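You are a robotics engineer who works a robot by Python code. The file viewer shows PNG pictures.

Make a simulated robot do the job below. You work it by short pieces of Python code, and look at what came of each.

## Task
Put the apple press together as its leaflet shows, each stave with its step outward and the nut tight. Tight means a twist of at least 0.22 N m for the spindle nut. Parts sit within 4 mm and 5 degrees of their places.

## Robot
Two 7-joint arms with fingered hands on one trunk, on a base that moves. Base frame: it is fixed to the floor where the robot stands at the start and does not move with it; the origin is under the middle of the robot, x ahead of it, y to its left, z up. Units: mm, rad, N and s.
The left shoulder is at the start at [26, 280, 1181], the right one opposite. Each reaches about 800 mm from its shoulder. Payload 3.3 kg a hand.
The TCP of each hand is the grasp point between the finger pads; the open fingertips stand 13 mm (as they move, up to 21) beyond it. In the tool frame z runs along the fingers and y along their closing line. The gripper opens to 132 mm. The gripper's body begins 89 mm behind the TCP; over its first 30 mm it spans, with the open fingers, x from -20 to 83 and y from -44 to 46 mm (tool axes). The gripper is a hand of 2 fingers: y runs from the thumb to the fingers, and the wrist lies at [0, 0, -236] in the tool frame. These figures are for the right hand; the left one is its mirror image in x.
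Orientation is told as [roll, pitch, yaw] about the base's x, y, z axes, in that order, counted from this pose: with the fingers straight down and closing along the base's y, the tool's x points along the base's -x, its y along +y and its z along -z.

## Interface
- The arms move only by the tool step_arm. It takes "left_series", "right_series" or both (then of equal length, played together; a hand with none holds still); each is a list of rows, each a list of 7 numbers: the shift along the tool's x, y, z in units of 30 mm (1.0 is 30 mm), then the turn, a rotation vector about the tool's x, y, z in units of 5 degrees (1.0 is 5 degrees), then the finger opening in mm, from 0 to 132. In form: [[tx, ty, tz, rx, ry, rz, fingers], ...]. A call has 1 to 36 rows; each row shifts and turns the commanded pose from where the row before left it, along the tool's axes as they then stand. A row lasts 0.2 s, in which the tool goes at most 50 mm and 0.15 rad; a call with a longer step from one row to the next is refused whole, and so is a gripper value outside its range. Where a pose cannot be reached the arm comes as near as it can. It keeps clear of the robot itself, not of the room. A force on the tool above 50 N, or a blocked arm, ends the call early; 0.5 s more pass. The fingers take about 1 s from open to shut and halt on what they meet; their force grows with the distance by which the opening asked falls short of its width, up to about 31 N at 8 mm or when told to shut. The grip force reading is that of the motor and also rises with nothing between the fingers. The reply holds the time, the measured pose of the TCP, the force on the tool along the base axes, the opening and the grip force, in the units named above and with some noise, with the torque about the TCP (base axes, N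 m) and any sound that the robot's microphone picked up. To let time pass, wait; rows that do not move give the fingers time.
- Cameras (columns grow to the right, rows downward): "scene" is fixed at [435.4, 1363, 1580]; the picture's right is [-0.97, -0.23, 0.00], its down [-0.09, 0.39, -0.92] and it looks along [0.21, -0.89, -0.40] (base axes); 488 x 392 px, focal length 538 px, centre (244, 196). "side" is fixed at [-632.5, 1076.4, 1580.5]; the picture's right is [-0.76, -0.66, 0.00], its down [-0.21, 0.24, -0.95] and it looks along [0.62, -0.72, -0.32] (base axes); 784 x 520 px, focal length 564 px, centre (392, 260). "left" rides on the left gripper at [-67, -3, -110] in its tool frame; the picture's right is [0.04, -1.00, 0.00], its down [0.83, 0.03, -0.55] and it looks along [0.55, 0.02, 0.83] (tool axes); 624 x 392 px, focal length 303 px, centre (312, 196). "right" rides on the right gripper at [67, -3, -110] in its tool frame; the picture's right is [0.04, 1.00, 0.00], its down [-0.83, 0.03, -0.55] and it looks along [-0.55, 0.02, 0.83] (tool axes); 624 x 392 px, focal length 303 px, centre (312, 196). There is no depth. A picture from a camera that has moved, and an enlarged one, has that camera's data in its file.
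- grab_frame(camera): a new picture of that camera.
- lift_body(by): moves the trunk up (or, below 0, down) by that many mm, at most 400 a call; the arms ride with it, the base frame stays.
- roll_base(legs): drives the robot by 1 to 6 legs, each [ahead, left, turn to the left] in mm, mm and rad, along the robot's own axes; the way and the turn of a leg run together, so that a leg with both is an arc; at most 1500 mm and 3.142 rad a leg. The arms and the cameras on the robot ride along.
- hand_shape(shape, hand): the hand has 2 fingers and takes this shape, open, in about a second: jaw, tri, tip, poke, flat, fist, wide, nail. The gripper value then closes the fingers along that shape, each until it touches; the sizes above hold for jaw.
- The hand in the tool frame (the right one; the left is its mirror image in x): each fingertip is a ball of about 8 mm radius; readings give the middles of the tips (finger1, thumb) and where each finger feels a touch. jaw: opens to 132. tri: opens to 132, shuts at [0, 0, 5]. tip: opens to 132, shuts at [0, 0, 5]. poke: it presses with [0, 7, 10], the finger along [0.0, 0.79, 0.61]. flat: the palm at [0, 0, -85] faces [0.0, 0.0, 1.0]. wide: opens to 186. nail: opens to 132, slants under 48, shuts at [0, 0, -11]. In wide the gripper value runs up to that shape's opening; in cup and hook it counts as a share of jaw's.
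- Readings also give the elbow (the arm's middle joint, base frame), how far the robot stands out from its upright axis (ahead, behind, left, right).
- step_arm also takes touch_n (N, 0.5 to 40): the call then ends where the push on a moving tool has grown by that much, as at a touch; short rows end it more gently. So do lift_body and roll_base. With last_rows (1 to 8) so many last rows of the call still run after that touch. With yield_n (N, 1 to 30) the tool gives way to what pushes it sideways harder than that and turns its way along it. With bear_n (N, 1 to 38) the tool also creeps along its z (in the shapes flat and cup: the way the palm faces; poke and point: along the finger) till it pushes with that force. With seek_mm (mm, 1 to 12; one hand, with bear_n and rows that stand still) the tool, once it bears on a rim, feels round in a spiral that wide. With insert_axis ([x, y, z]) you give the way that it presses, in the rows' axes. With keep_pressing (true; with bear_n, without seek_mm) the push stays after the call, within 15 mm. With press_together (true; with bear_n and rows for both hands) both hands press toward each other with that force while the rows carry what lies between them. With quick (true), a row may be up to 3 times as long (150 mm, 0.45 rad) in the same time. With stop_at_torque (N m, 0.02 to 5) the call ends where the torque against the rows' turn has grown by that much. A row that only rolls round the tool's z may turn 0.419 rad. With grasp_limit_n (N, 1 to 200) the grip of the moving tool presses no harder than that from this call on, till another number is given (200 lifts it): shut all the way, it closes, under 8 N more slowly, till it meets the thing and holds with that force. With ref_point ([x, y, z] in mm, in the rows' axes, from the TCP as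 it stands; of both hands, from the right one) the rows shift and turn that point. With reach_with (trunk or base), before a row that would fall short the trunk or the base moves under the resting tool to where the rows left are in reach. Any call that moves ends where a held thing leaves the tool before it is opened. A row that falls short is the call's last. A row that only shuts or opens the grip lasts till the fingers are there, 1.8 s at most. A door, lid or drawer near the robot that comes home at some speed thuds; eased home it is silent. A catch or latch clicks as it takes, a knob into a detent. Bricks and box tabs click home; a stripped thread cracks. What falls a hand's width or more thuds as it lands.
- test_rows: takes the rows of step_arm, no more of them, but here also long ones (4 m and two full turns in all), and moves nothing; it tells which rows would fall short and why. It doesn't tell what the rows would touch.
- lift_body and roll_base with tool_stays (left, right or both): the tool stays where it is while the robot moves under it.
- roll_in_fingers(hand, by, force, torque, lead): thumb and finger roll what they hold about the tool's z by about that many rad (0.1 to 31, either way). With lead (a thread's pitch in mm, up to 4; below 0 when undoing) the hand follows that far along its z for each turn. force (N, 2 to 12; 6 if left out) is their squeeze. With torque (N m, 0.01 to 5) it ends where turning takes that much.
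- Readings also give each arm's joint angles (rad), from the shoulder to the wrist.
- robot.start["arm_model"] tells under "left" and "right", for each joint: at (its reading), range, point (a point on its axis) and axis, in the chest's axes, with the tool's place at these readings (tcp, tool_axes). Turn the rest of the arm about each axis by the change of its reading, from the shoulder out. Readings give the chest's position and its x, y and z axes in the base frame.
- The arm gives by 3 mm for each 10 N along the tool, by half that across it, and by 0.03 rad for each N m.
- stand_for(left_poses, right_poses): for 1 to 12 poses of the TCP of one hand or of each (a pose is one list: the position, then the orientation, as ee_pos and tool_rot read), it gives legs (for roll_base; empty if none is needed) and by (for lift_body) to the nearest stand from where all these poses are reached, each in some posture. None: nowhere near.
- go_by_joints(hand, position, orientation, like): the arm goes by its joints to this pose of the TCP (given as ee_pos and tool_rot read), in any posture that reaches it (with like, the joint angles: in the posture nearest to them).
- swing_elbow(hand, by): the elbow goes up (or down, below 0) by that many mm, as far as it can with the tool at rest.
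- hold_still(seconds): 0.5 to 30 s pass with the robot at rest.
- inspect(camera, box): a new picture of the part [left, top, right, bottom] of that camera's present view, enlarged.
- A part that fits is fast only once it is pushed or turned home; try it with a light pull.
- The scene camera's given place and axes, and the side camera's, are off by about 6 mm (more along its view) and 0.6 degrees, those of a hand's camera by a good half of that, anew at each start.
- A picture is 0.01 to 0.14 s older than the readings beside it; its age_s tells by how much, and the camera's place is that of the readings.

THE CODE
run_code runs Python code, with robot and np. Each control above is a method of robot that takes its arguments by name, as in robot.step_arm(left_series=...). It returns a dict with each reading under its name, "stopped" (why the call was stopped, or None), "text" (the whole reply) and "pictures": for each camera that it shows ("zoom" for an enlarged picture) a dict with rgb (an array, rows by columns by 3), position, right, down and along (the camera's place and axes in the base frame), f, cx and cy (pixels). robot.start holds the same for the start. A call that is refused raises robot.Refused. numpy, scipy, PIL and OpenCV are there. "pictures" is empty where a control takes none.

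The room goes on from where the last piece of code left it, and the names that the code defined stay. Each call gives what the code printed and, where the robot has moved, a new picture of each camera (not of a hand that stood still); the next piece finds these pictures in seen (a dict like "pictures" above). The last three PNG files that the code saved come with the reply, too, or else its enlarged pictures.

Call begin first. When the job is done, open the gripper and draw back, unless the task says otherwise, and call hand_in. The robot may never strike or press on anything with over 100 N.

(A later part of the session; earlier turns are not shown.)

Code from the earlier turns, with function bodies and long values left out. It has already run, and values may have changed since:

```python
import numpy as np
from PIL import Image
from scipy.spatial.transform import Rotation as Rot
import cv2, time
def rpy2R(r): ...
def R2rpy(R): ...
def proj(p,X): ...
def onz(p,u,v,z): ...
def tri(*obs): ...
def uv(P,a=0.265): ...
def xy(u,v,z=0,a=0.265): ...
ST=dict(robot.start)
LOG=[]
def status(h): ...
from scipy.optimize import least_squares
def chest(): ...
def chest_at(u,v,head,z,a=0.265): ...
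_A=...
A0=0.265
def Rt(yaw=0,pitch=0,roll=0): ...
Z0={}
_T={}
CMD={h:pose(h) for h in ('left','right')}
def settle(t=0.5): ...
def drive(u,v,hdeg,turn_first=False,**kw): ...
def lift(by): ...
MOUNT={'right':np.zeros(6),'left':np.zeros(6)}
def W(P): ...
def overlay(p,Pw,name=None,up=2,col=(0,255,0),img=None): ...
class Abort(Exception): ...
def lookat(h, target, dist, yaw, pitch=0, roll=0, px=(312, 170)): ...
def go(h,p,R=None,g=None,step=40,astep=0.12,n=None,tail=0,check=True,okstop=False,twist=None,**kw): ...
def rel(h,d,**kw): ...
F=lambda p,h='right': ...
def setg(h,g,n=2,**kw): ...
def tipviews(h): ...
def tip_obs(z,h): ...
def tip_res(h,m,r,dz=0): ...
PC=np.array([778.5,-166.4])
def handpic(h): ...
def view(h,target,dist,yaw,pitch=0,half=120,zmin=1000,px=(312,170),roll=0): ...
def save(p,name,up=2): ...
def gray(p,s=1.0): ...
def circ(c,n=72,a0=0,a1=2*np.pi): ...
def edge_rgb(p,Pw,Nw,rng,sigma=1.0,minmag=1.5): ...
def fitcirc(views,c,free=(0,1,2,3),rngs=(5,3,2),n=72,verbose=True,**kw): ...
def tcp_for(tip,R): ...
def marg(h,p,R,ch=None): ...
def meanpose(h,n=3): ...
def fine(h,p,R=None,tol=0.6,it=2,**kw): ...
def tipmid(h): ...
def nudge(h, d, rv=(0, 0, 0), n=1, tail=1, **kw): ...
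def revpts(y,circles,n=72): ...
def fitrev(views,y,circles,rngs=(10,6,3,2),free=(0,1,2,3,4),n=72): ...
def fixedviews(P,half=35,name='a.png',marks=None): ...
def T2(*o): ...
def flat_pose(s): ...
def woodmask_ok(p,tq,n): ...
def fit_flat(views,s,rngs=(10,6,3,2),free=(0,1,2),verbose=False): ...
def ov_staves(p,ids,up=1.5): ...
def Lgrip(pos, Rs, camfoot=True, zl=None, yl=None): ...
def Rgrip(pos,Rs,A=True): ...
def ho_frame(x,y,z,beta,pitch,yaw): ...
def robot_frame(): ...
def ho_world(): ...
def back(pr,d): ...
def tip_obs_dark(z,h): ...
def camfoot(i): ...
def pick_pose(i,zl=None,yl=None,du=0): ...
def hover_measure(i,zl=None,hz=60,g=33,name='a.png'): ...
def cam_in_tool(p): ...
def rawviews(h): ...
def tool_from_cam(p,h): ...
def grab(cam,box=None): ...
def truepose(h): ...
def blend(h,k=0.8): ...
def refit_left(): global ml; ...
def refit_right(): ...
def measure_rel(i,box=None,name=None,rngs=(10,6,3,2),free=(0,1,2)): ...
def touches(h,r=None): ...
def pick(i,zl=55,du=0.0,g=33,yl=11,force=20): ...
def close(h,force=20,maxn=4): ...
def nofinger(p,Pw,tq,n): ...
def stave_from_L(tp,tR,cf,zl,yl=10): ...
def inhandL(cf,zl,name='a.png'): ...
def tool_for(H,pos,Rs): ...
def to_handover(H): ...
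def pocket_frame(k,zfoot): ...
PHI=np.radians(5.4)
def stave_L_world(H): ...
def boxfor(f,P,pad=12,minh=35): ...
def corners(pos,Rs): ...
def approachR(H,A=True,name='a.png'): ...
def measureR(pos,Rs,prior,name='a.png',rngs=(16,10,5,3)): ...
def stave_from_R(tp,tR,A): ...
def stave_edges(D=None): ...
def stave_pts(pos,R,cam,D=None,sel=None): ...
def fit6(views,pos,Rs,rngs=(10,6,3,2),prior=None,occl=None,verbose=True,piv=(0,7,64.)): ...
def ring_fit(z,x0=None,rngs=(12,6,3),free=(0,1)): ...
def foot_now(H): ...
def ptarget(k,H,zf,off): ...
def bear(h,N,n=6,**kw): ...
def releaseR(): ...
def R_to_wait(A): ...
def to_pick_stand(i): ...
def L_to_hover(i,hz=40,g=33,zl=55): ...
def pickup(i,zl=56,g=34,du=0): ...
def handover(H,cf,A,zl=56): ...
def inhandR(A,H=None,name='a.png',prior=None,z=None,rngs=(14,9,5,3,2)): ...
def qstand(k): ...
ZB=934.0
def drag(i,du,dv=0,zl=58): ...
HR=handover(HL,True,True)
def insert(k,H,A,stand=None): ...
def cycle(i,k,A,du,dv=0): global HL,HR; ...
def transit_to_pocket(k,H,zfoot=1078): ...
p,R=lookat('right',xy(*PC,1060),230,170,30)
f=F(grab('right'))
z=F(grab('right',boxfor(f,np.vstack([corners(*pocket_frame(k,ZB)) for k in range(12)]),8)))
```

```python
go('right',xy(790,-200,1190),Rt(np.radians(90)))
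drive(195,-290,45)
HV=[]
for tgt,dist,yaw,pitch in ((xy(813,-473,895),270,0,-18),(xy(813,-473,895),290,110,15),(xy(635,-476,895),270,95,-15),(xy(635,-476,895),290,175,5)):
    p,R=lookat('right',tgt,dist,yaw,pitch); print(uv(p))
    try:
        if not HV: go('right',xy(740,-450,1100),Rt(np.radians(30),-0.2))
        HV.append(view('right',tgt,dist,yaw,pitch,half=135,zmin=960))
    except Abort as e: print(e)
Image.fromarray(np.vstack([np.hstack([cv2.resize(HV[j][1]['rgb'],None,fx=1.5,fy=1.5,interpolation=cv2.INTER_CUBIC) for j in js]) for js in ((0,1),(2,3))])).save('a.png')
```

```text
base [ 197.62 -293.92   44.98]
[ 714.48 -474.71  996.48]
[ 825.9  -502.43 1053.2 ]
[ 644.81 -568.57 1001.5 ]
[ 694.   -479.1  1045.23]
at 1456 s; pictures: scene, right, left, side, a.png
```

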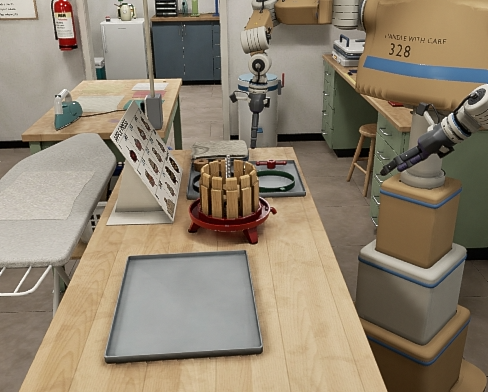

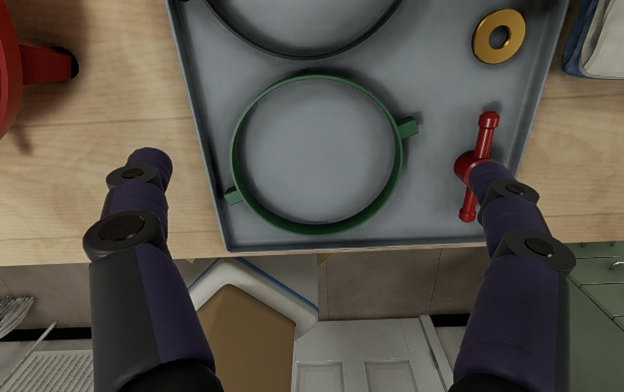

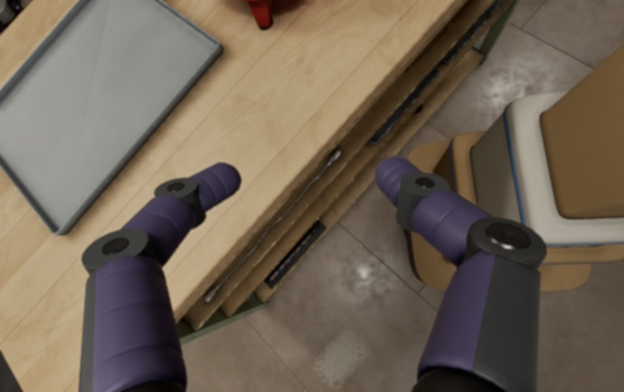

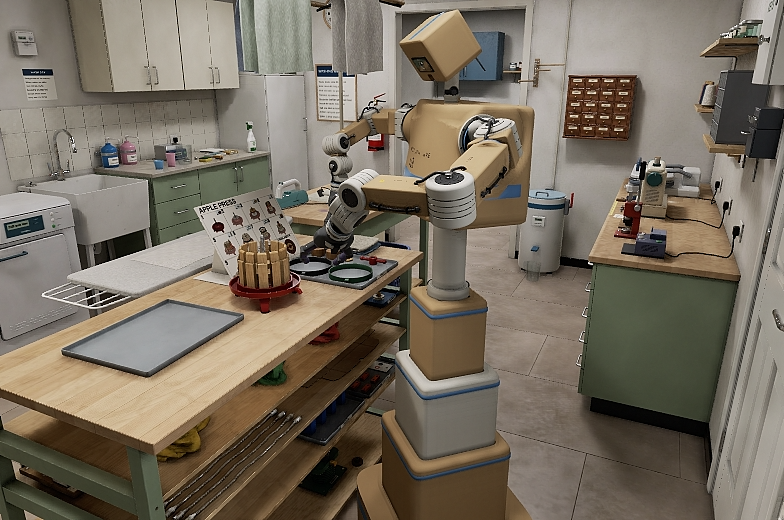

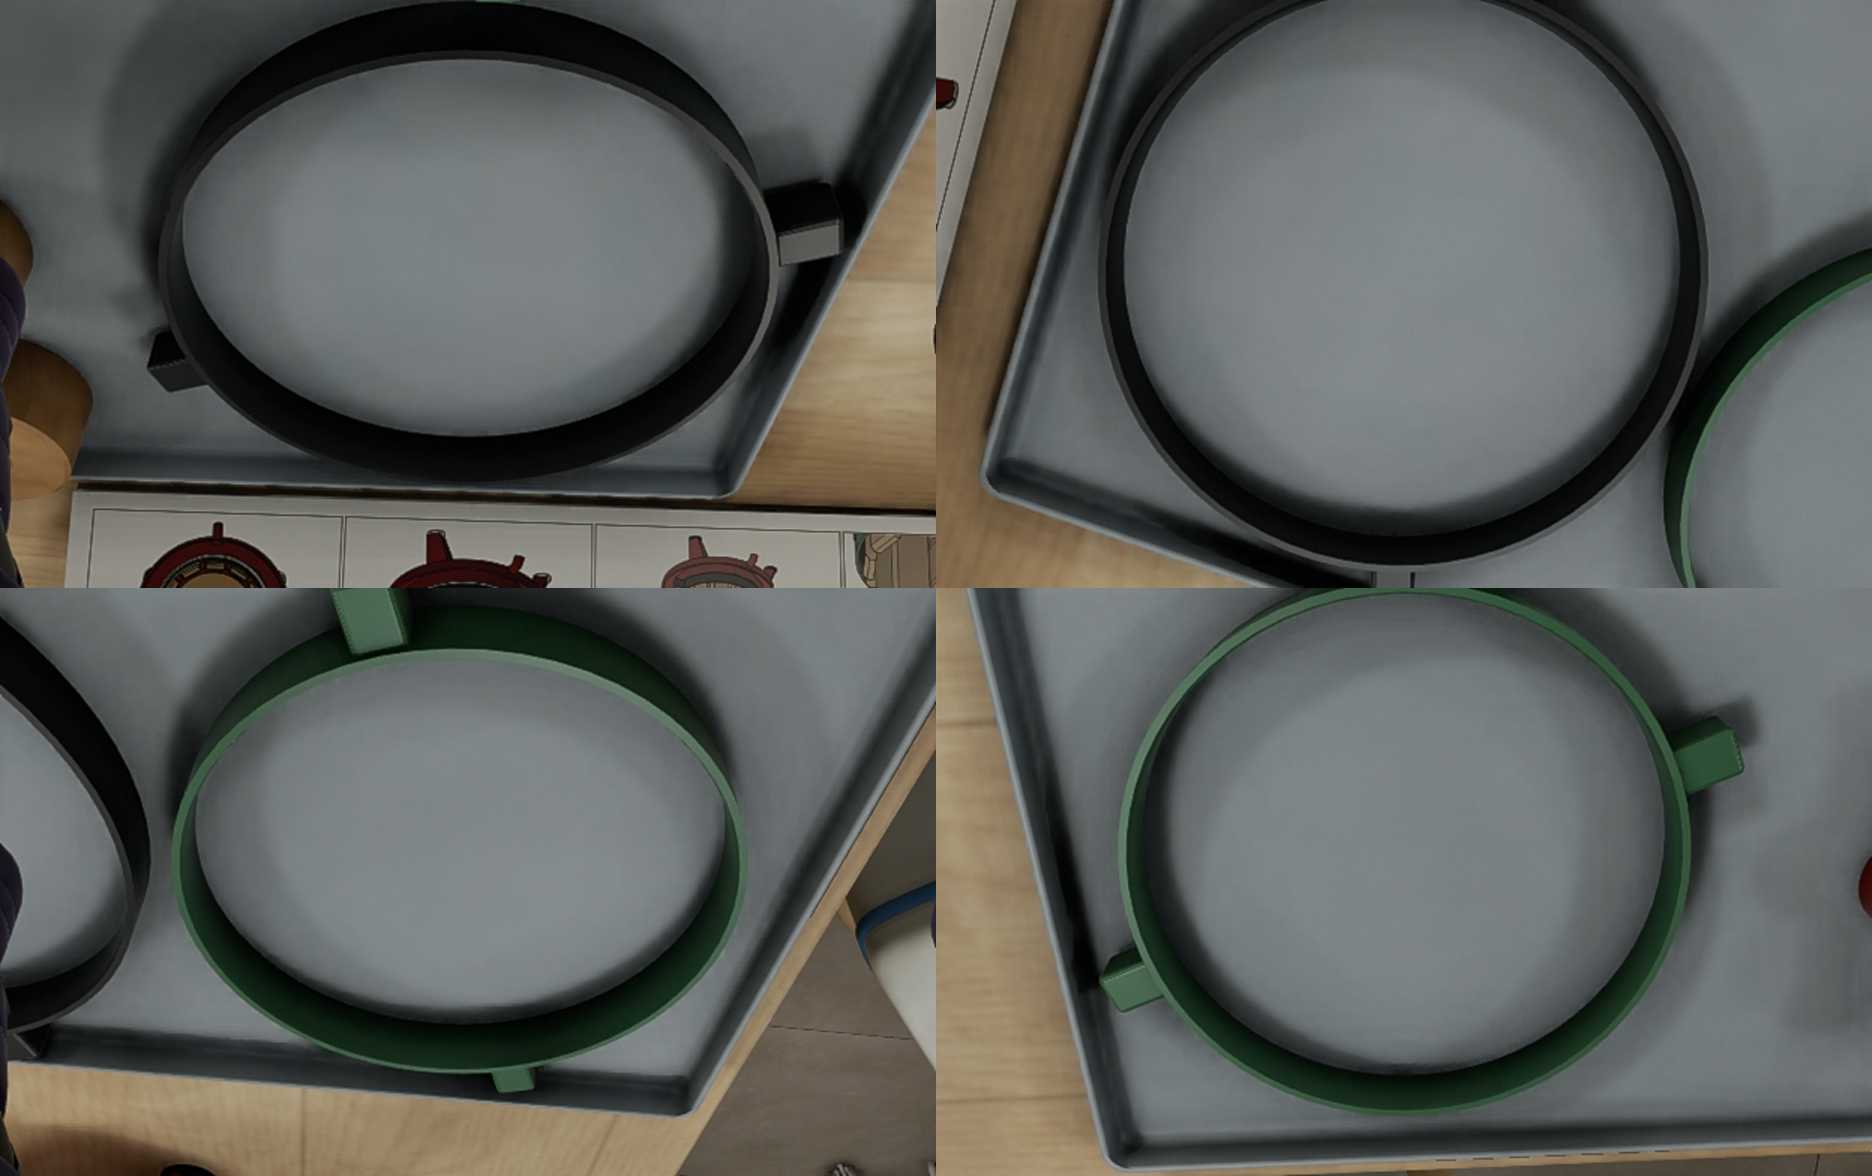

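```python
import inspect as _i
status('right'); status('left')
save(HV[0][1],'h0.png'); save(HV[1][1],'h1.png'); save(HV[2][1],'h2.png')
```

```text
right pos [ 794.7 -280.8 1047. ] rot [0.002, 0.086, -2.964] F [-0.1, -0.3, 0.2] M [0.01, -0.04, -0.05] w 131.4 gf 0.1 q [ 1.56  1.57 -1.95  2.18 -1.24 -0.31 -1.69]
left pos [ 373.3  174.9 1137.7] rot [0.247, -0.774, -0.697] F [0.0, 0.1, -0.8] M [0.01, -0.01, 0.04] w 59.2 gf 0.1 q [ 1.2   0.82 -1.33  1.84 -0.87  0.1   2.43]
at 1456 s; pictures: h0.png, h1.png, h2.png
```

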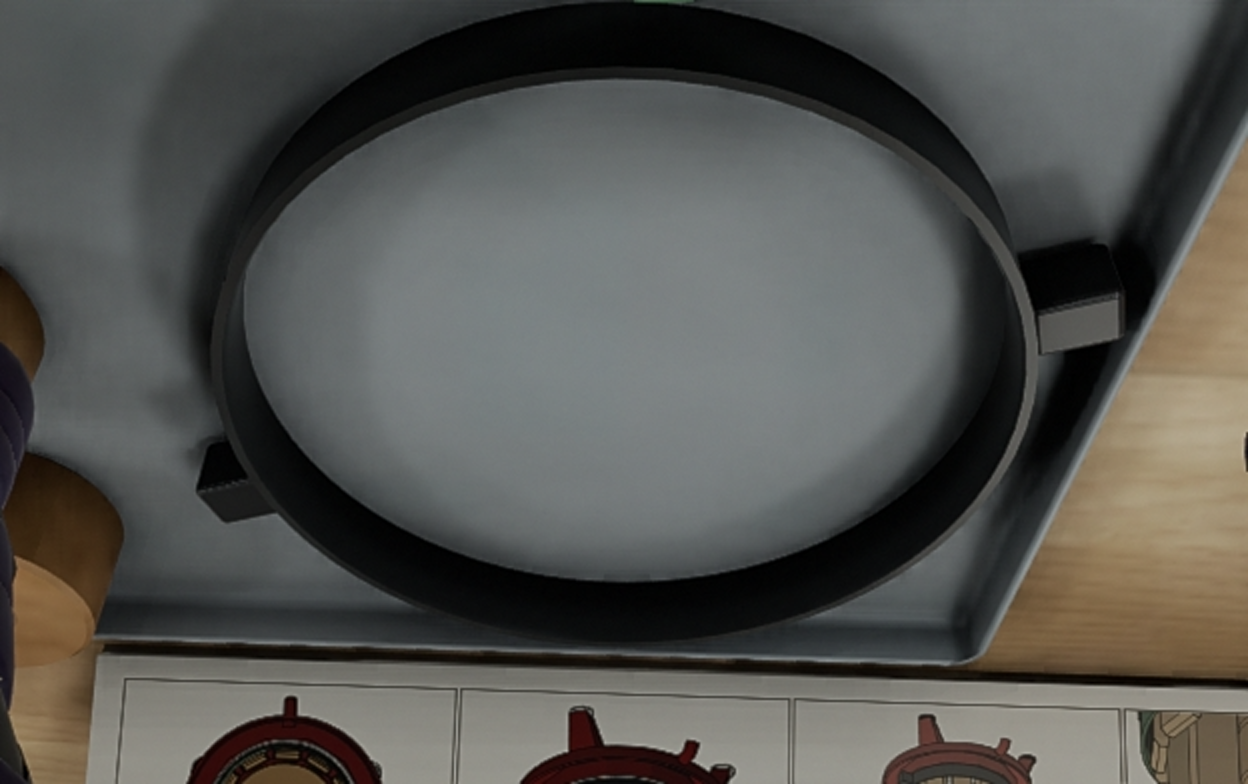

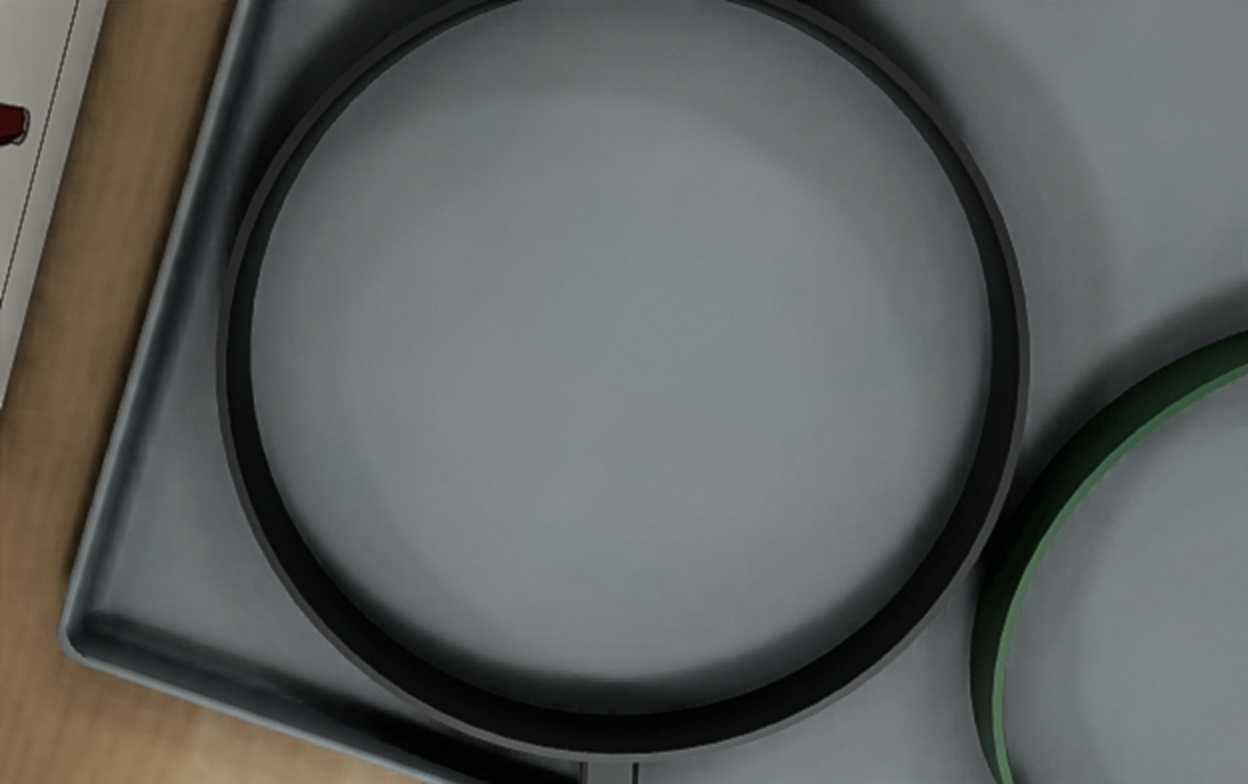

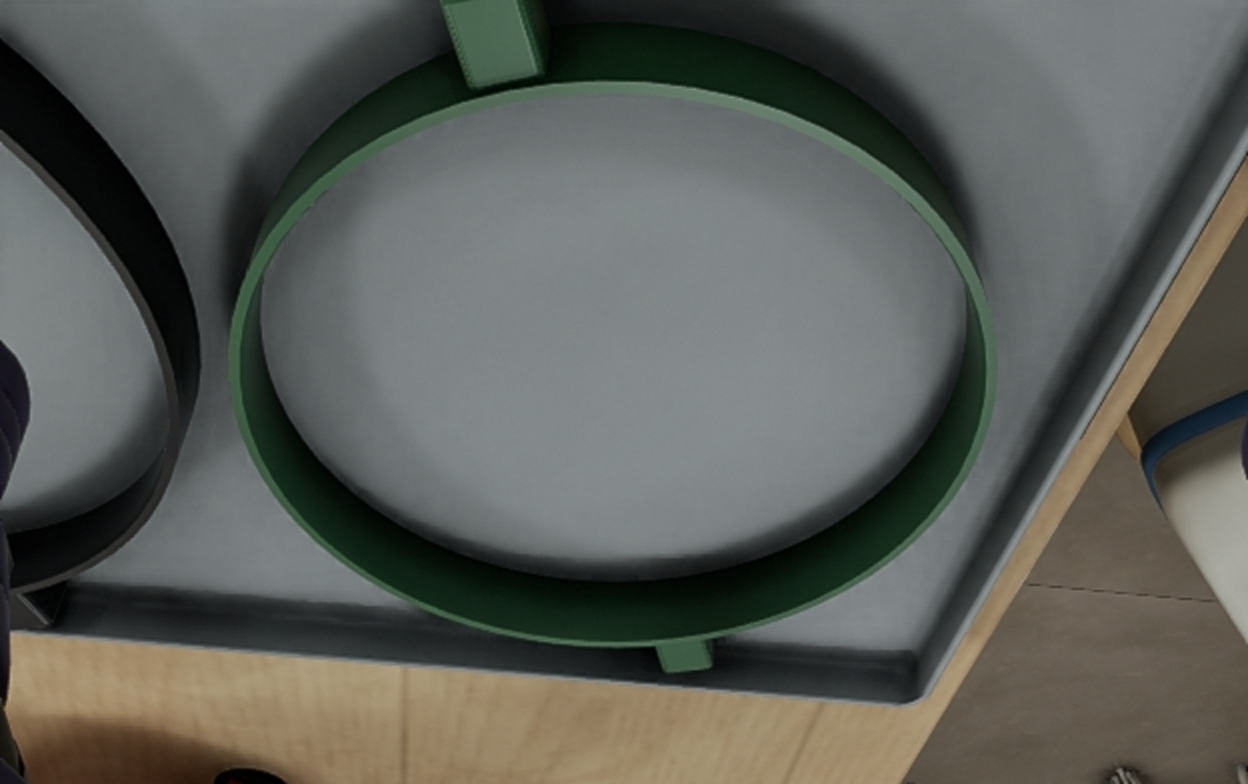

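```python
for i in range(4): print(uv(np.array(HV[i][1]['position'])),HV[i][1]['f'])
save(HV[3][1],'h3.png'); save(HV[1][0],'h1f.png'); save(HV[3][0],'h3f.png')
```

```text
[ 618.76 -481.27 1085.01] 622.1
[ 843.48 -531.6  1179.29] 667.5
[ 660.46 -659.86 1095.35] 622.1
[ 748.81 -477.81 1163.85] 667.5
at 1456 s; pictures: h3.png, h1f.png, h3f.png
```

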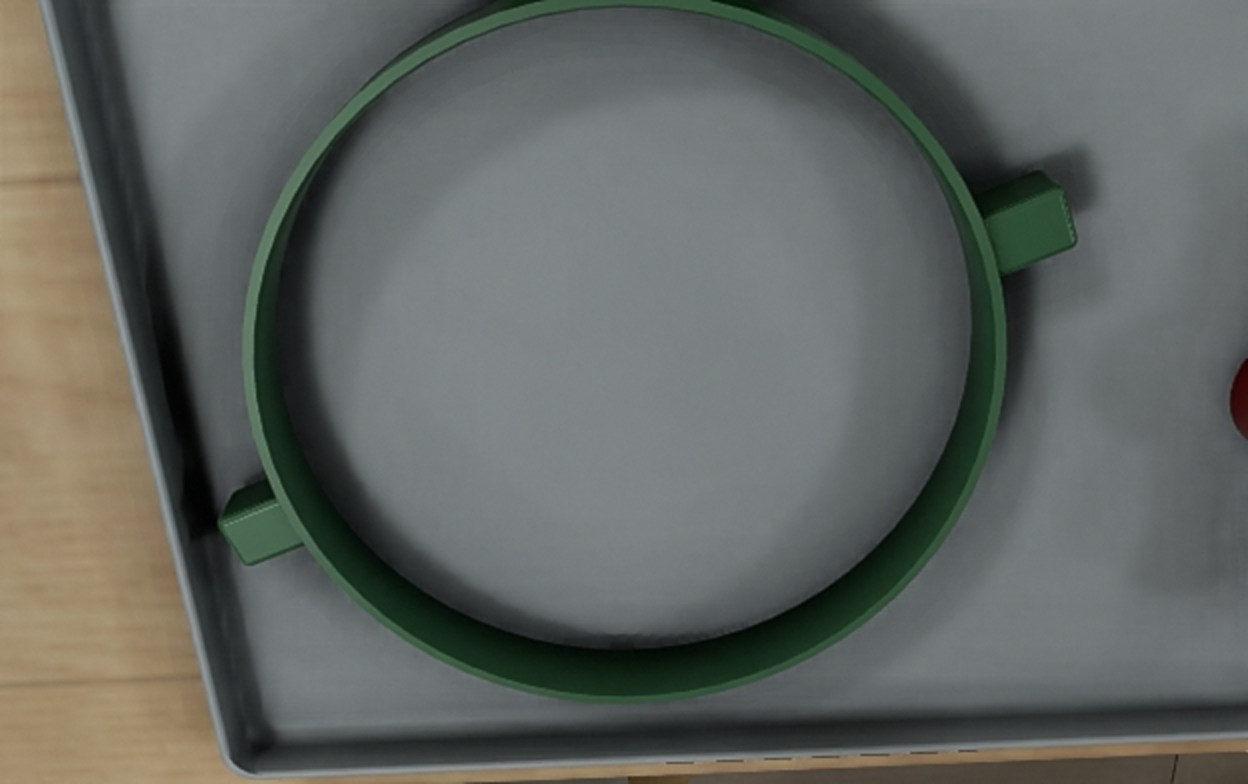

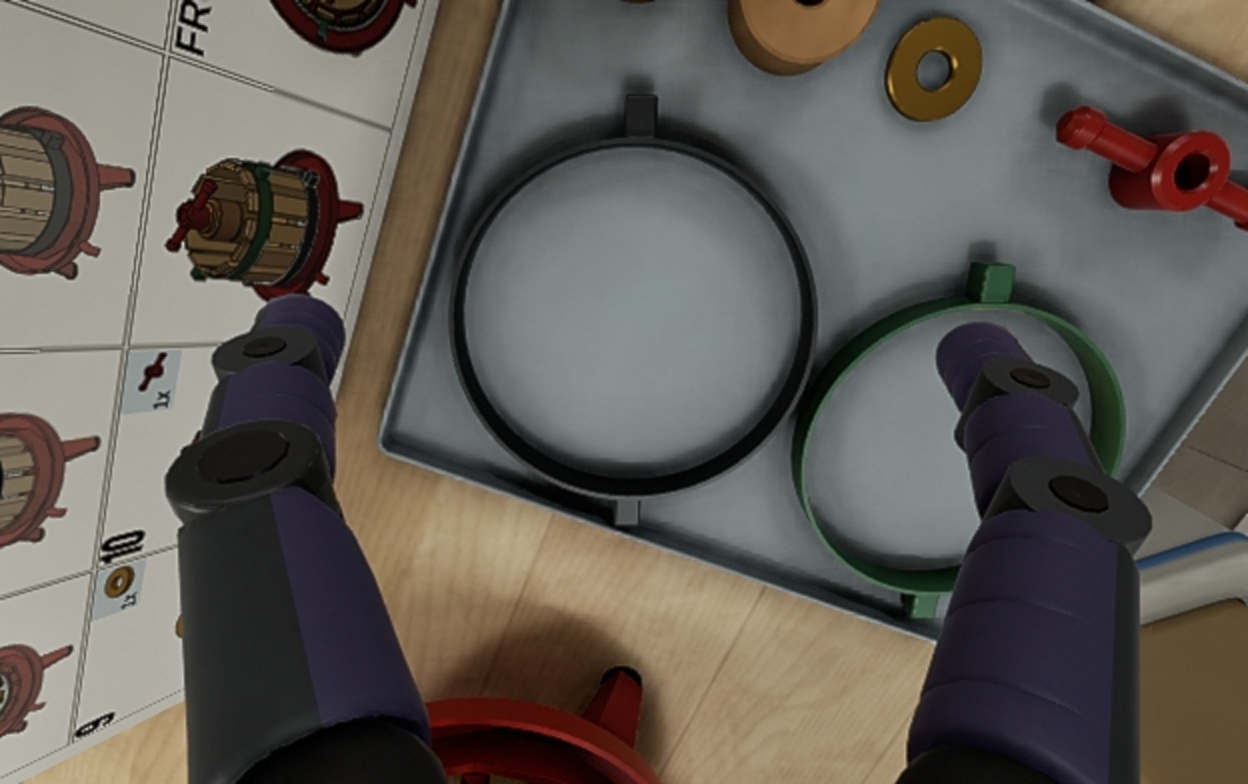

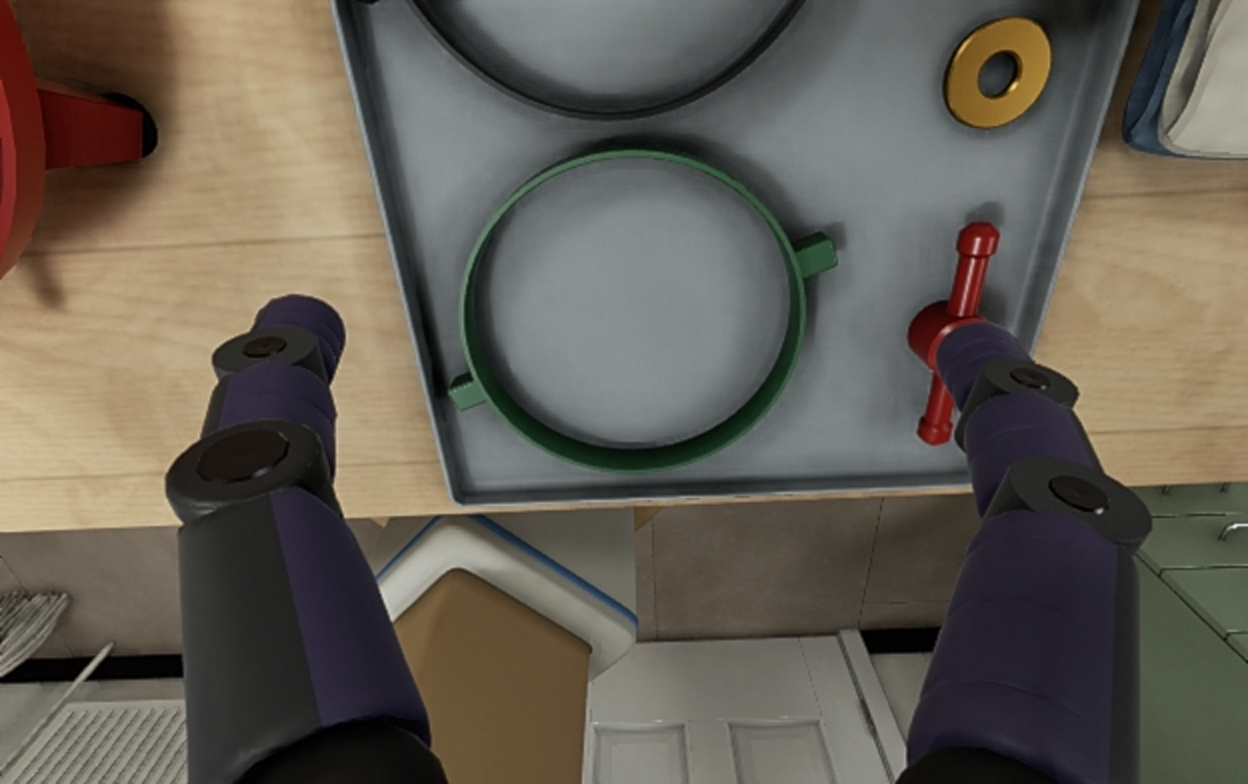

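```python
def hoopedges(p,y,n=120):
    # y: u,v,zb,h,rin,rout,tx,ty ; returns function giving silhouette points
    Rr=Rot.from_rotvec([y[6],y[7],0]).as_matrix()
    cam=Rr.T@(uv(np.array(p['position']))-y[:3])
    a=np.linspace(0,2*np.pi,n,endpoint=False); er=np.c_[np.cos(a),np.sin(a),0*a]
    d=er@cam
    sel=[(1,5,d<y[5]-15),(0,5,d>y[5]+15),(0,4,d<y[4]-15),(1,4,d>y[4]+15)]
    return a,sel
def hooppts(y,a,sel):
    Rr=Rot.from_rotvec([y[6],y[7],0]).as_matrix(); P=[];N=[];T=[]
    for top,ri,m in sel:
        aa=a[m]; er=np.c_[np.cos(aa),np.sin(aa),0*aa]; et=np.c_[-np.sin(aa),np.cos(aa),0*aa]
        P.append((er*y[ri]+[0,0,y[3]*top])@Rr.T+y[:3]);N.append(er@Rr.T);T.append(et@Rr.T)
    return W(np.vstack(P)),(W(np.vstack(N)),W(np.vstack(T)))
def fithoop(views,y,free=(0,1,2,3,4,5),rngs=(8,4,2,1.5)):
    y=np.array(y,float);free=list(free)
    for rng in rngs:
        obs=[]
        for p in views:
            a,sel=hoopedges(p,y); Pw,Nw=hooppts(y,a,sel); obs.append((p,a,sel)+edge_rgb(p,Pw,Nw,rng,minmag=3))
        def f(w):
            z=y.copy();z[free]=w
            return np.concatenate([np.einsum('ij,ij->i',proj(p,hooppts(z,a,sel)[0])-tq,nn)[ok] for p,a,sel,tq,nn,ok in obs])
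        s=least_squares(f,y[free],loss='cauchy',f_scale=0.6,x_scale=np.array([1,1,1,1,1,1,.02,.02])[free]);y[free]=s.x
    print('hoop',y[:6].round(2),np.degrees(y[6:]).round(2),len(s.fun),np.median(np.abs(s.fun)).round(2)); return y
HB=fithoop([HV[0][1],HV[1][1]],[813,-471,885,20,82.5,85,0,0])
HG=fithoop([HV[2][1],HV[3][1]],[636,-476,885,20,77.5,80,0,0])
HB2=fithoop([HV[0][1],HV[1][1],HV[2][0],HV[3][0],HV[0][0],HV[1][0]],HB,rngs=(2,1.5))
HG2=fithoop([HV[2][1],HV[3][1],HV[2][0],HV[3][0],HV[0][0],HV[1][0]],HG,rngs=(2,1.5))
def polar(P,c):
    q=uv(P); d=q[:2]-np.array(c[:2]); return np.array([np.hypot(*d),np.degrees(np.arctan2(d[1],d[0]))%360,q[2]]).round(1)
for zt in (899,901,903,905):
    print(zt,'black',[polar(onz(HV[0][1],a/2,b/2,zt),HB) for a,b in [(1119,292),(1119,338),(1040,353),(1037,313),(197,489),(226,521)]])
    print(zt,'green',[polar(onz(HV[3][1],a/2,b/2,zt),HG) for a,b in [(1060,187),(1078,243),(219,521),(248,566)]],[polar(onz(HV[2][1],a/2,b/2,zt),HG) for a,b in [(471,88),(541,75),(663,673),(711,669)]])
print(tri((HV[3][1],219/2,521/2),(HV[2][1],663/2,673/2)),tri((HV[3][1],248/2,566/2),(HV[2][1],711/2,669/2)))
overlay(HV[0][1],hooppts(HB,*hoopedges(HV[0][1],HB))[0],'a.png');overlay(HV[2][1],hooppts(HG,*hoopedges(HV[2][1],HG))[0],'b.png',col=(255,0,0))
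```

```text
hoop [ 813.61 -473.32  885.43   19.43   82.79   85.32] [0. 0.] 389 0.45
hoop [ 638.1  -475.94  886.     17.65   76.65   79.84] [0. 0.] 354 0.25
hoop [ 813.66 -473.49  885.39   19.42   82.84   85.2 ] [0. 0.] 955 0.3
hoop [ 638.13 -475.93  886.04   17.55   76.63   79.85] [0. 0.] 799 0.26
899 black [array([101.3, 112. , 899. ]), array([101.6, 104.9, 899. ]), array([ 86.4, 104.3, 899. ]), array([ 86. , 111.8, 899. ]), array([103.8, 288.1, 899. ]), array([104.1, 295. , 899. ])]
899 green [array([ 96.3, 293.6, 899. ]), array([ 97. , 286.1, 899. ]), array([ 96.8, 106.9, 899. ]), array([ 96.9, 114.5, 899. ])] [array([ 78.4, 295.6, 899. ]), array([ 78. , 286.5, 899. ]), array([101.7, 105.8, 899. ]), array([102.2, 113.3, 899. ])]
901 black [array([100.9, 113.2, 901. ]), array([101. , 106.1, 901. ]), array([ 85.9, 105.6, 901. ]), array([ 85.8, 113.1, 901. ]), array([102.2, 287. , 901. ]), array([102.2, 294. , 901. ])]
901 green [array([ 96., 294., 901.]), array([ 96.5, 286.6, 901. ]), array([ 95.8, 106.4, 901. ]), array([ 95.8, 114. , 901. ])] [array([ 79.4, 295.1, 901. ]), array([ 79. , 286.3, 901. ]), array([ 98.8, 106. , 901. ]), array([ 99.4, 113.6, 901. ])]
903 black [array([100.6, 114.3, 903. ]), array([100.4, 107.3, 903. ]), array([ 85.5, 107. , 903. ]), array([ 85.6, 114.4, 903. ]), array([100.5, 285.8, 903. ]), array([100.3, 292.8, 903. ])]
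903 green [array([ 95.6, 294.5, 903. ]), array([ 96.1, 287.1, 903. ]), array([ 94.8, 105.9, 903. ]), array([ 94.7, 113.5, 903. ])] [array([ 80.4, 294.7, 903. ]), array([ 80.1, 286.1, 903. ]), array([ 95.9, 106.2, 903. ]), array([ 96.5, 113.9, 903. ])]
905 black [array([100.3, 115.4, 905. ]), array([ 99.9, 108.5, 905. ]), array([ 85.1, 108.4, 905. ]), array([ 85.5, 115.7, 905. ]), array([ 99. , 284.6, 905. ]), array([ 98.5, 291.7, 905. ])]
905 green [array([ 95.2, 294.9, 905. ]), array([ 95.6, 287.5, 905. ]), array([ 93.9, 105.4, 905. ]), array([ 93.6, 113.1, 905. ])] [array([ 81.4, 294.3, 905. ]), array([ 81.2, 285.8, 905. ]), array([ 93. , 106.3, 905. ]), array([ 93.7, 114.3, 905. ])]
(array([ 691.28, -211.04,  903.37]), [0.4, 0.4]) (array([ 680.76, -218.36,  903.5 ]), [0.7, 0.7])
at 1456 s; pictures: a.png, b.png
```

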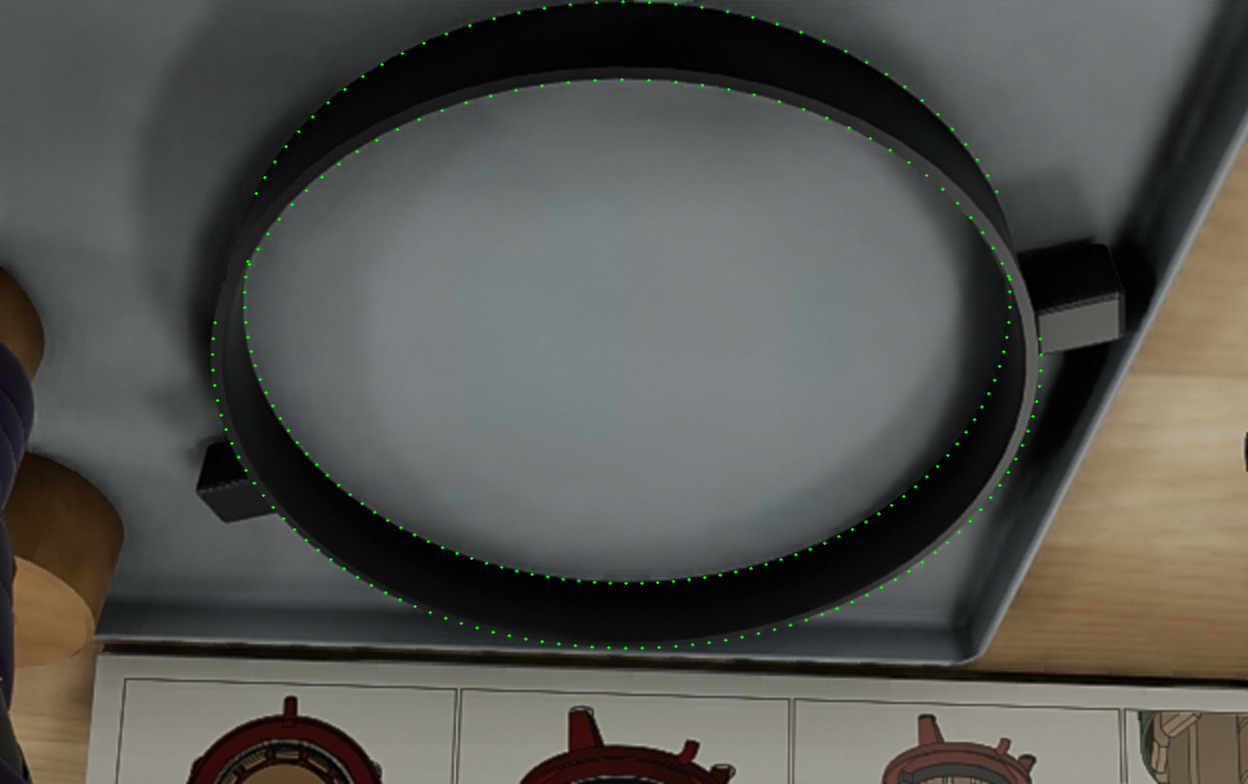

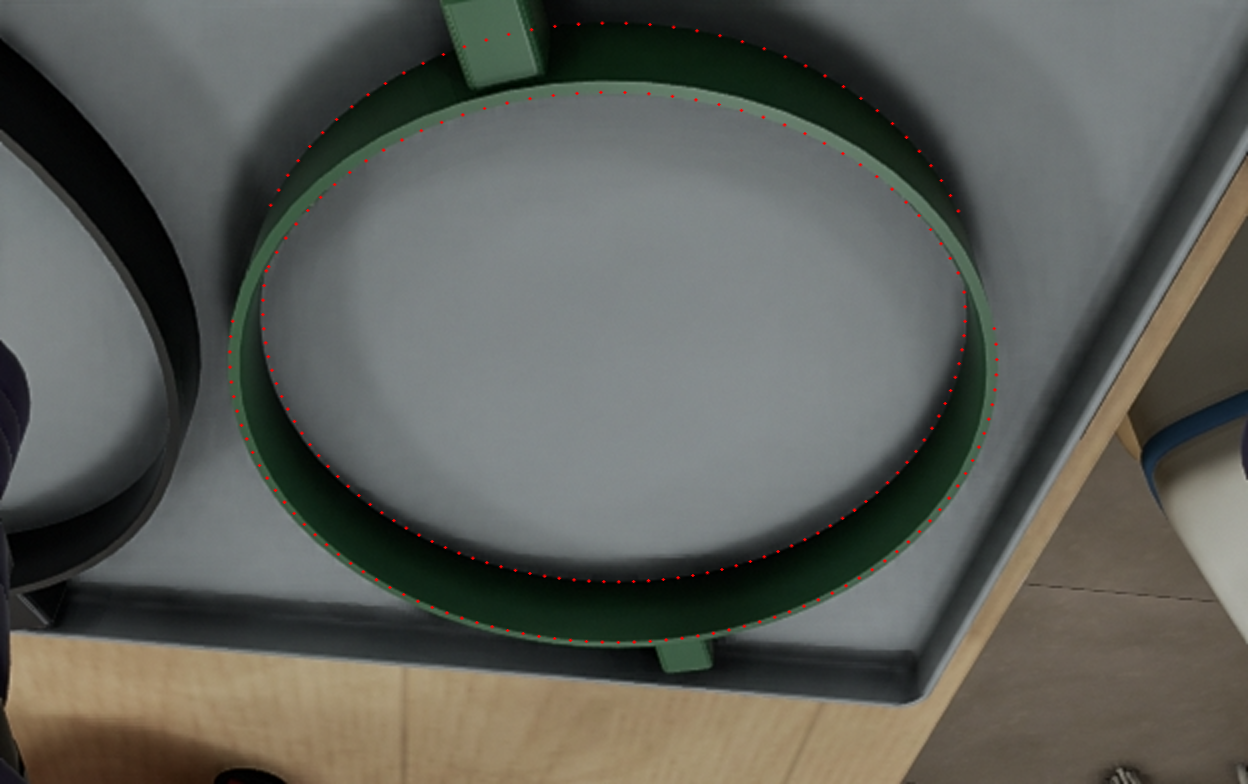

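```python
print({k:v for k,v in ST.items() if k!='text'})
print(MOUNT)
print('max wrist dist',_T['right'][3].max(), _A['right'][5])
print(uv(chest()[0]),Z0['right'][2][1])
def lugR(h,phi,tilt,camin=True,fw=0):
    # phi: lug direction (deg, table), tool leans outward by tilt; fw: lean about the lug axis
    a=np.radians(phi); er=np.array([np.cos(a),np.sin(a),0]); t=np.radians(tilt)
    z=-er*np.sin(t)-np.array([0,0,1.])*np.cos(t); xin=-er*np.cos(t)+np.array([0,0,1.])*np.sin(t)
    s=(1 if h=='right' else -1)*(1 if camin else -1); x=xin*s; y=np.cross(z,x)
    R=np.c_[x,y,z]
    if fw: R=Rot.from_rotvec(er*np.radians(fw)*(-1 if h=='left' else 1)).as_matrix()@R
    return np.c_[W(R[:,0]),W(R[:,1]),W(R[:,2])]
def lugpose(h,c,z,axis,tilt,camin=True,r=96,fw=0):
    phi=axis if h=='left' else axis+180
    a=np.radians(phi); R=lugR(h,phi,tilt,camin,fw)
    return tcp_for(xy(c[0]+r*np.cos(a),c[1]+r*np.sin(a),z),R),R
for camin in (True,False):
  for tilt in (15,30,45):
    out=[]
    for (c,z,ax,ub,dv,hd) in [((813,-473),897,110,235,0,0),((813,-473),897,110,235,-100,10),(PC,957,95.4,235,0,0),(PC,1115,95.4,235,0,0)]:
        best=[]
        for cz in (1150,1250,1350,1450):
            ch=chest_at(ub,c[1]+dv,A0+np.radians(hd),cz)
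            ms=[marg(h,*lugpose(h,c,z,ax,tilt,camin),ch)[0] for h in ('left','right')]
            best.append(tuple(None if m is None else float(m) for m in ms))
        out.append(best)
    print(camin,tilt); [print('   ',o) for o in out]
```

```text
[ 95,  87,  74],
        [ 96,  89,  75]]], shape=(392, 624, 3), dtype=uint8)}, 'left': {'position': array([ 435.4,  179.4, 1306. ]), 'right': array([-0.04, -1.  , -0.  ]), 'down': array([-0.83,  0.03,  0.56]), 'along': array([-0.55,  0.02, -0.83]), 'f': 303.1, 'cx': 312.0, 'cy': 196.0, 'age_s': 0.024, 'rgb': array([[[184, 163, 129],
        [184, 164, 130],
        [184, 163, 129],
        ...,
        [108,  96,  81],
        [110,  98,  82],
        [111,  99,  82]],

       [[183, 162, 128],
        [184, 163, 130],
        [183, 162, 128],
        ...,
        [108,  95,  81],
        [112,  98,  83],
        [112,  99,  84]],

       [[183, 162, 128],
        [184, 163, 129],
        [184, 163, 129],
        ...,
        [110,  96,  82],
        [113,  99,  85],
        [112,  98,  84]],

       ...,

       [[108, 101,  90],
        [107, 101,  90],
        [106, 100,  88],
        ...,
        [105,  80,  50],
        [105,  80,  50],
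        [105,  80,  50]],

       [[108, 101,  90],
        [106, 100,  88],
        [106, 100,  89],
        ...,
        [104,  79,  49],
        [105,  81,  50],
        [105,  81,  50]],

       [[109, 101,  90],
        [108, 100,  89],
        [107, 100,  89],
        ...,
        [104,  79,  49],
        [103,  79,  48],
        [105,  81,  50]]], shape=(392, 624, 3), dtype=uint8)}, 'side': {'position': array([-632.5, 1076.4, 1580.5]), 'right': array([-0.76, -0.66,  0.  ]), 'down': array([-0.21,  0.24, -0.95]), 'along': array([ 0.62, -0.72, -0.32]), 'f': 564.3, 'cx': 392.0, 'cy': 260.0, 'age_s': 0.034, 'rgb': array([[[131, 126, 117],
        [132, 127, 118],
        [133, 126, 119],
        ...,
        [127, 122, 115],
        [128, 124, 117],
        [124, 120, 114]],

       [[131, 126, 117],
        [134, 128, 120],
        [132, 125, 118],
        ...,
        [128, 123, 116],
        [127, 123, 115],
        [119, 115, 108]],

       [[135, 128, 120],
        [135, 129, 121],
        [134, 128, 120],
        ...,
        [128, 124, 116],
        [129, 124, 116],
        [116, 112, 104]],

       ...,

       [[165, 151, 131],
        [105,  96,  77],
        [ 62,  60,  41],
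        ...,
        [172, 166, 157],
        [123, 117, 106],
        [168, 161, 149]],

       [[161, 145, 126],
        [138, 127, 108],
        [ 59,  55,  36],
        ...,
        [159, 153, 146],
        [157, 152, 142],
        [139, 133, 122]],

       [[154, 137, 118],
        [167, 154, 135],
        [ 57,  52,  33],
        ...,
        [167, 163, 157],
        [111, 107,  99],
        [128, 122, 112]]], shape=(520, 784, 3), dtype=uint8)}}, 'arm_model': {'left': {'at': [2.74662, 0.0569, -2.30558, 1.3563, -1.45403, 1.21911, -2.23926], 'range': [[-1.15192, 2.96706], [-0.40143, 2.56563], [-2.56563, 2.56563], [0.03491, 2.51327], [-1.46608, 1.46608], [-2.00713, 2.00713], [-3.00197, 3.00197]], 'point': [[16.0, 213.6, 1.0], [16.0, 279.6, 1.0], [49.3, 284.6, 81.6], [145.0, 275.1, 263.6], [290.7, 140.2, 287.3], [343.7, 181.4, 264.8], [345.7, 181.4, 209.8]], 'axis': [[0.0, -1.0, -0.0005], [-0.9243, -0.0002, 0.3817], [-0.3811, -0.0564, -0.9228], [0.6713, 0.6695, -0.3181], [-0.237, -0.2128, -0.9479], [-0.6194, 0.7848, -0.0213], [-0.0353, -0.0007, 0.9994]], 'slides': [False, False, False, False, False, False, False], 'tcp': [352.1, 181.5, 28.6], 'tool_axes': [[-0.9994, 0.0, -0.0353], [0.0, 1.0, 0.0007], [0.0353, 0.0007, -0.9994]]}, 'right': {'at': [2.66651, -0.27821, -2.51484, 1.02625, -1.34914, 1.47742, 0.8957], 'range': [[-1.15192, 2.96706], [-0.40143, 2.56563], [-2.56563, 2.56563], [0.03491, 2.51327], [-1.46608, 1.46608], [-2.00713, 2.00713], [-3.00197, 3.00197]], 'point': [[16.0, -214.7, 0.8], [16.0, -280.8, 0.7], [54.2, -256.9, 75.6], [161.6, -185.0, 235.7], [317.3, -62.9, 265.2], [372.5, -107.0, 260.6], [374.4, -107.0, 205.6]], 'axis': [[0.0, -1.0, -0.0005], [0.8908, 0.0002, -0.4545], [0.437, 0.2742, 0.8567], [-0.6235, 0.7788, 0.0688], [0.038, -0.0578, 0.9976], [0.6247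, 0.7806, 0.0214], [0.0349, -0.0004, -0.9994]], 'slides': [False, False, False, False, False, False, False], 'tcp': [380.8, -107.1, 24.4], 'tool_axes': [[-0.9994, 0.0001, -0.0349], [0.0001, 1.0, -0.0004], [0.0349, -0.0004, -0.9994]]}}, "left joints allow a turn about the tool's z of": [5.585, -0.698], "right joints allow a turn about the tool's z of": [4.712, -1.222], 'left_mean force': [-0.13, 0.17, 0.19], 'right_mean force': [-0.12, -0.07, -0.21], 'right hand out of reach, approached as far as the arm can': 'row 1 (row 1: joint 3, 5 at its end (1 is at the shoulder); short by 7.0 mm and 0.052 rad)', 'stopped in row 6 (right hand)': "the force on the tool changed by as much as was asked; the commanded pose now lies on the row's line, as far along as the tool got", 'right_touch': [[-0.2, 5.3, 4.6], [0.6, -2.8, 4.0]], 'stopped in row 7 (right hand)': "the force on the tool changed by as much as was asked; the commanded pose now lies on the row's line, as far along as the tool got", 'stopped in row 4 (right hand)': "the force on the tool changed by as much as was asked; the commanded pose now lies on the row's line, as far along as the tool got", 'stopped in row 8 (right hand)': "the force on the tool changed by as much as was asked; the commanded pose now lies on the row's line, as far along as the tool got", 'stopped in row 9 (left hand)': "the force on the tool changed by as much as was asked; the commanded pose now lies on the row's line, as far along as the tool got", 'left_touch': [[0.2, 13.9, 5.1], [0.6, -14.5, 3.5]], 'stopped in row 12 (right hand)': "the force on the tool changed by as much as was asked; the commanded pose now lies on the row's line, as far along as the tool got", 'stopped in row 8 (left hand)': "the force on the tool changed by as much as was asked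; the commanded pose now lies on the row's line, as far along as the tool got", 'stopped in row 11 (right hand)': "the force on the tool changed by as much as was asked; the commanded pose now lies on the row's line, as far along as the tool got", 'stopped in row 7 (left hand)': "the force on the tool changed by as much as was asked; the commanded pose now lies on the row's line, as far along as the tool got"}
{'right': array([-3.77,  3.27, -1.14,  0.  , -0.01, -0.  ]), 'left': array([ 1.07,  0.31, -1.25,  0.  ,  0.  , -0.  ])}
max wrist dist 562.7571988387512 [[-1.15  2.97]
 [-0.4   2.57]
 [-2.57  2.57]
 [ 0.03  2.51]
 [-1.47  1.47]
 [-2.01  2.01]
 [-3.    3.  ]]
[ 200.74 -289.27 1431.6 ] [  15.97 -280.8     0.83]
True 15
    [(0.33, None), (0.29, None), (None, None), (None, None)]
    [(0.21, None), (None, None), (None, None), (None, None)]
    [(0.2, 0.19), (0.3, 0.2), (0.26, None), (None, None)]
    [(None, None), (0.04, 0.12), (0.29, 0.2), (0.28, 0.18)]
True 30
    [(0.63, None), (0.64, None), (0.46, None), (None, None)]
    [(0.44, None), (0.29, None), (None, None), (None, None)]
    [(0.53, 0.18), (0.59, 0.26), (0.48, None), (None, None)]
    [(0.17, None), (0.48, 0.16), (0.55, 0.26), (0.57, 0.24)]
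True 45
    [(0.79, None), (0.84, None), (0.63, None), (None, None)]
    [(0.69, None), (0.5, None), (None, None), (None, None)]
    [(0.7, 0.36), (0.74, 0.28), (0.58, None), (None, None)]
    [(0.57, None), (0.67, 0.32), (0.71, 0.35), (0.73, None)]
False 15
    [(0.33, None), (0.29, None), (None, None), (None, None)]
    [(0.21, None), (None, None), (None, None), (None, None)]
    [(0.21, 0.19), (0.31, 0.2), (0.26, None), (None, None)]
    [(None, None), (0.04, 0.12), (0.29, 0.2), (0.29, 0.18)]
False 30
    [(0.63, None), (0.64, None), (0.46, None), (None, None)]
    [(0.44, None), (0.3, None), (None, None), (None, None)]
    [(0.53, 0.18), (0.59, 0.26), (0.48, None), (None, None)]
    [(0.17, None), (0.48, 0.15), (0.55, 0.26), (0.57, 0.24)]
False 45
    [(0.79, None), (0.84, None), (0.63, None), (None, None)]
    [(0.69, None), (0.5, None), (None, None), (None, None)]
    [(0.7, 0.36), (0.74, 0.28), (0.58, None), (None, None)]
    [(0.57, None), (0.67, 0.32), (0.71, 0.35), (0.73, None)]
at 1456 s; pictures: none, as the robot has not moved
```

```python
print(LOG[-1])
print([k for k in ST.keys()][:60])
print(robot.start['text'][:2500])
def R2rpy_(R):
    return R2rpy(R)
print('R2rpy' in globals())
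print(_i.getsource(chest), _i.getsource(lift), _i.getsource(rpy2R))
```

```text
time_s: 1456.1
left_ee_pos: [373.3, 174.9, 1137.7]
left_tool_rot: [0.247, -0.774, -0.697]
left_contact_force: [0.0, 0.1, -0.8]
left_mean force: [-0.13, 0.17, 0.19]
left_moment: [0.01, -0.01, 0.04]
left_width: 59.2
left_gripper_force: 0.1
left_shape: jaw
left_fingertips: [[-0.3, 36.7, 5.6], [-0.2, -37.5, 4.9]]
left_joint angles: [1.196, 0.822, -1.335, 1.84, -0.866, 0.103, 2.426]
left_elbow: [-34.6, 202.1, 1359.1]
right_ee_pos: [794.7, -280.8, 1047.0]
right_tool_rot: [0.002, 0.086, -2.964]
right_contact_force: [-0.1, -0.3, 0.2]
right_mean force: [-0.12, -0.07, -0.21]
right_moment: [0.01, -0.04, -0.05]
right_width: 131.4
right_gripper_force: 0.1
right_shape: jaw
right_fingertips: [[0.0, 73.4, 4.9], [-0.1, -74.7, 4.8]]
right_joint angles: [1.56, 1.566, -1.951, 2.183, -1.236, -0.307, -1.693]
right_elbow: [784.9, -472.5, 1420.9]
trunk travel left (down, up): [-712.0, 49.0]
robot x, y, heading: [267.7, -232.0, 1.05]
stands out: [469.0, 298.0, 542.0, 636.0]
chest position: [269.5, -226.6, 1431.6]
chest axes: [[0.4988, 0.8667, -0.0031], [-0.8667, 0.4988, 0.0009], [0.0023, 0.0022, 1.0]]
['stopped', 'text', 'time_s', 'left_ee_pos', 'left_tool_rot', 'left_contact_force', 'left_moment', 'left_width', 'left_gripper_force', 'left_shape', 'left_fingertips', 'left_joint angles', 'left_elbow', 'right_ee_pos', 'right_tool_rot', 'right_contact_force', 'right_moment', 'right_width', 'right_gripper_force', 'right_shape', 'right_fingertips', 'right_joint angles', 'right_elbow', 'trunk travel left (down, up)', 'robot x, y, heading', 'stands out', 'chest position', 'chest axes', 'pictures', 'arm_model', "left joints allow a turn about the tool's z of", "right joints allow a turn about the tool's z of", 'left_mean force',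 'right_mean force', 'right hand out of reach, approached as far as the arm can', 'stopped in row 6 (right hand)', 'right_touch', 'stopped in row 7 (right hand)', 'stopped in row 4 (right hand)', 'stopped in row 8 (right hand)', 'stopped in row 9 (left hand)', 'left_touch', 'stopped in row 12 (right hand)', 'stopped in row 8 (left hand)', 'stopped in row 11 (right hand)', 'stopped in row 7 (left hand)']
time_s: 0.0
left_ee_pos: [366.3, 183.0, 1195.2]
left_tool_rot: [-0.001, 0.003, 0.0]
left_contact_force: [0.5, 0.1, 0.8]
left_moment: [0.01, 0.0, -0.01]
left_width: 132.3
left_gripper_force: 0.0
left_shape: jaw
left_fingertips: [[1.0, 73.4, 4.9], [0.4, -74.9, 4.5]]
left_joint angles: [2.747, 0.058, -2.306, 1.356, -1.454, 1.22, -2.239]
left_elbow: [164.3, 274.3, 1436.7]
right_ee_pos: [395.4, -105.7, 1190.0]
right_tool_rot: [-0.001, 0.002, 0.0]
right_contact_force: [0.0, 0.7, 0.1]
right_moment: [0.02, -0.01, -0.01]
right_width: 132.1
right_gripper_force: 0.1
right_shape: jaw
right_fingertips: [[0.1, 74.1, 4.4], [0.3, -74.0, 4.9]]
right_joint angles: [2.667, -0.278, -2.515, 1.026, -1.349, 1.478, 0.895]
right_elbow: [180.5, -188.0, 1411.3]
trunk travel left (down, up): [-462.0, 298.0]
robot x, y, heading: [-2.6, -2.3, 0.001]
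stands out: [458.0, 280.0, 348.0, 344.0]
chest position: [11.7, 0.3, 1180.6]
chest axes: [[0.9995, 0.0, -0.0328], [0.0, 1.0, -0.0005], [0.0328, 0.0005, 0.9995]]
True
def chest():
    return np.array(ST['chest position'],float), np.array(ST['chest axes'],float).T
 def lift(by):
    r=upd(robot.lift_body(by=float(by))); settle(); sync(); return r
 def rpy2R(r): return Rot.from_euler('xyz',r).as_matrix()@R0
at 1456 s; pictures: none, as the robot has not moved
```

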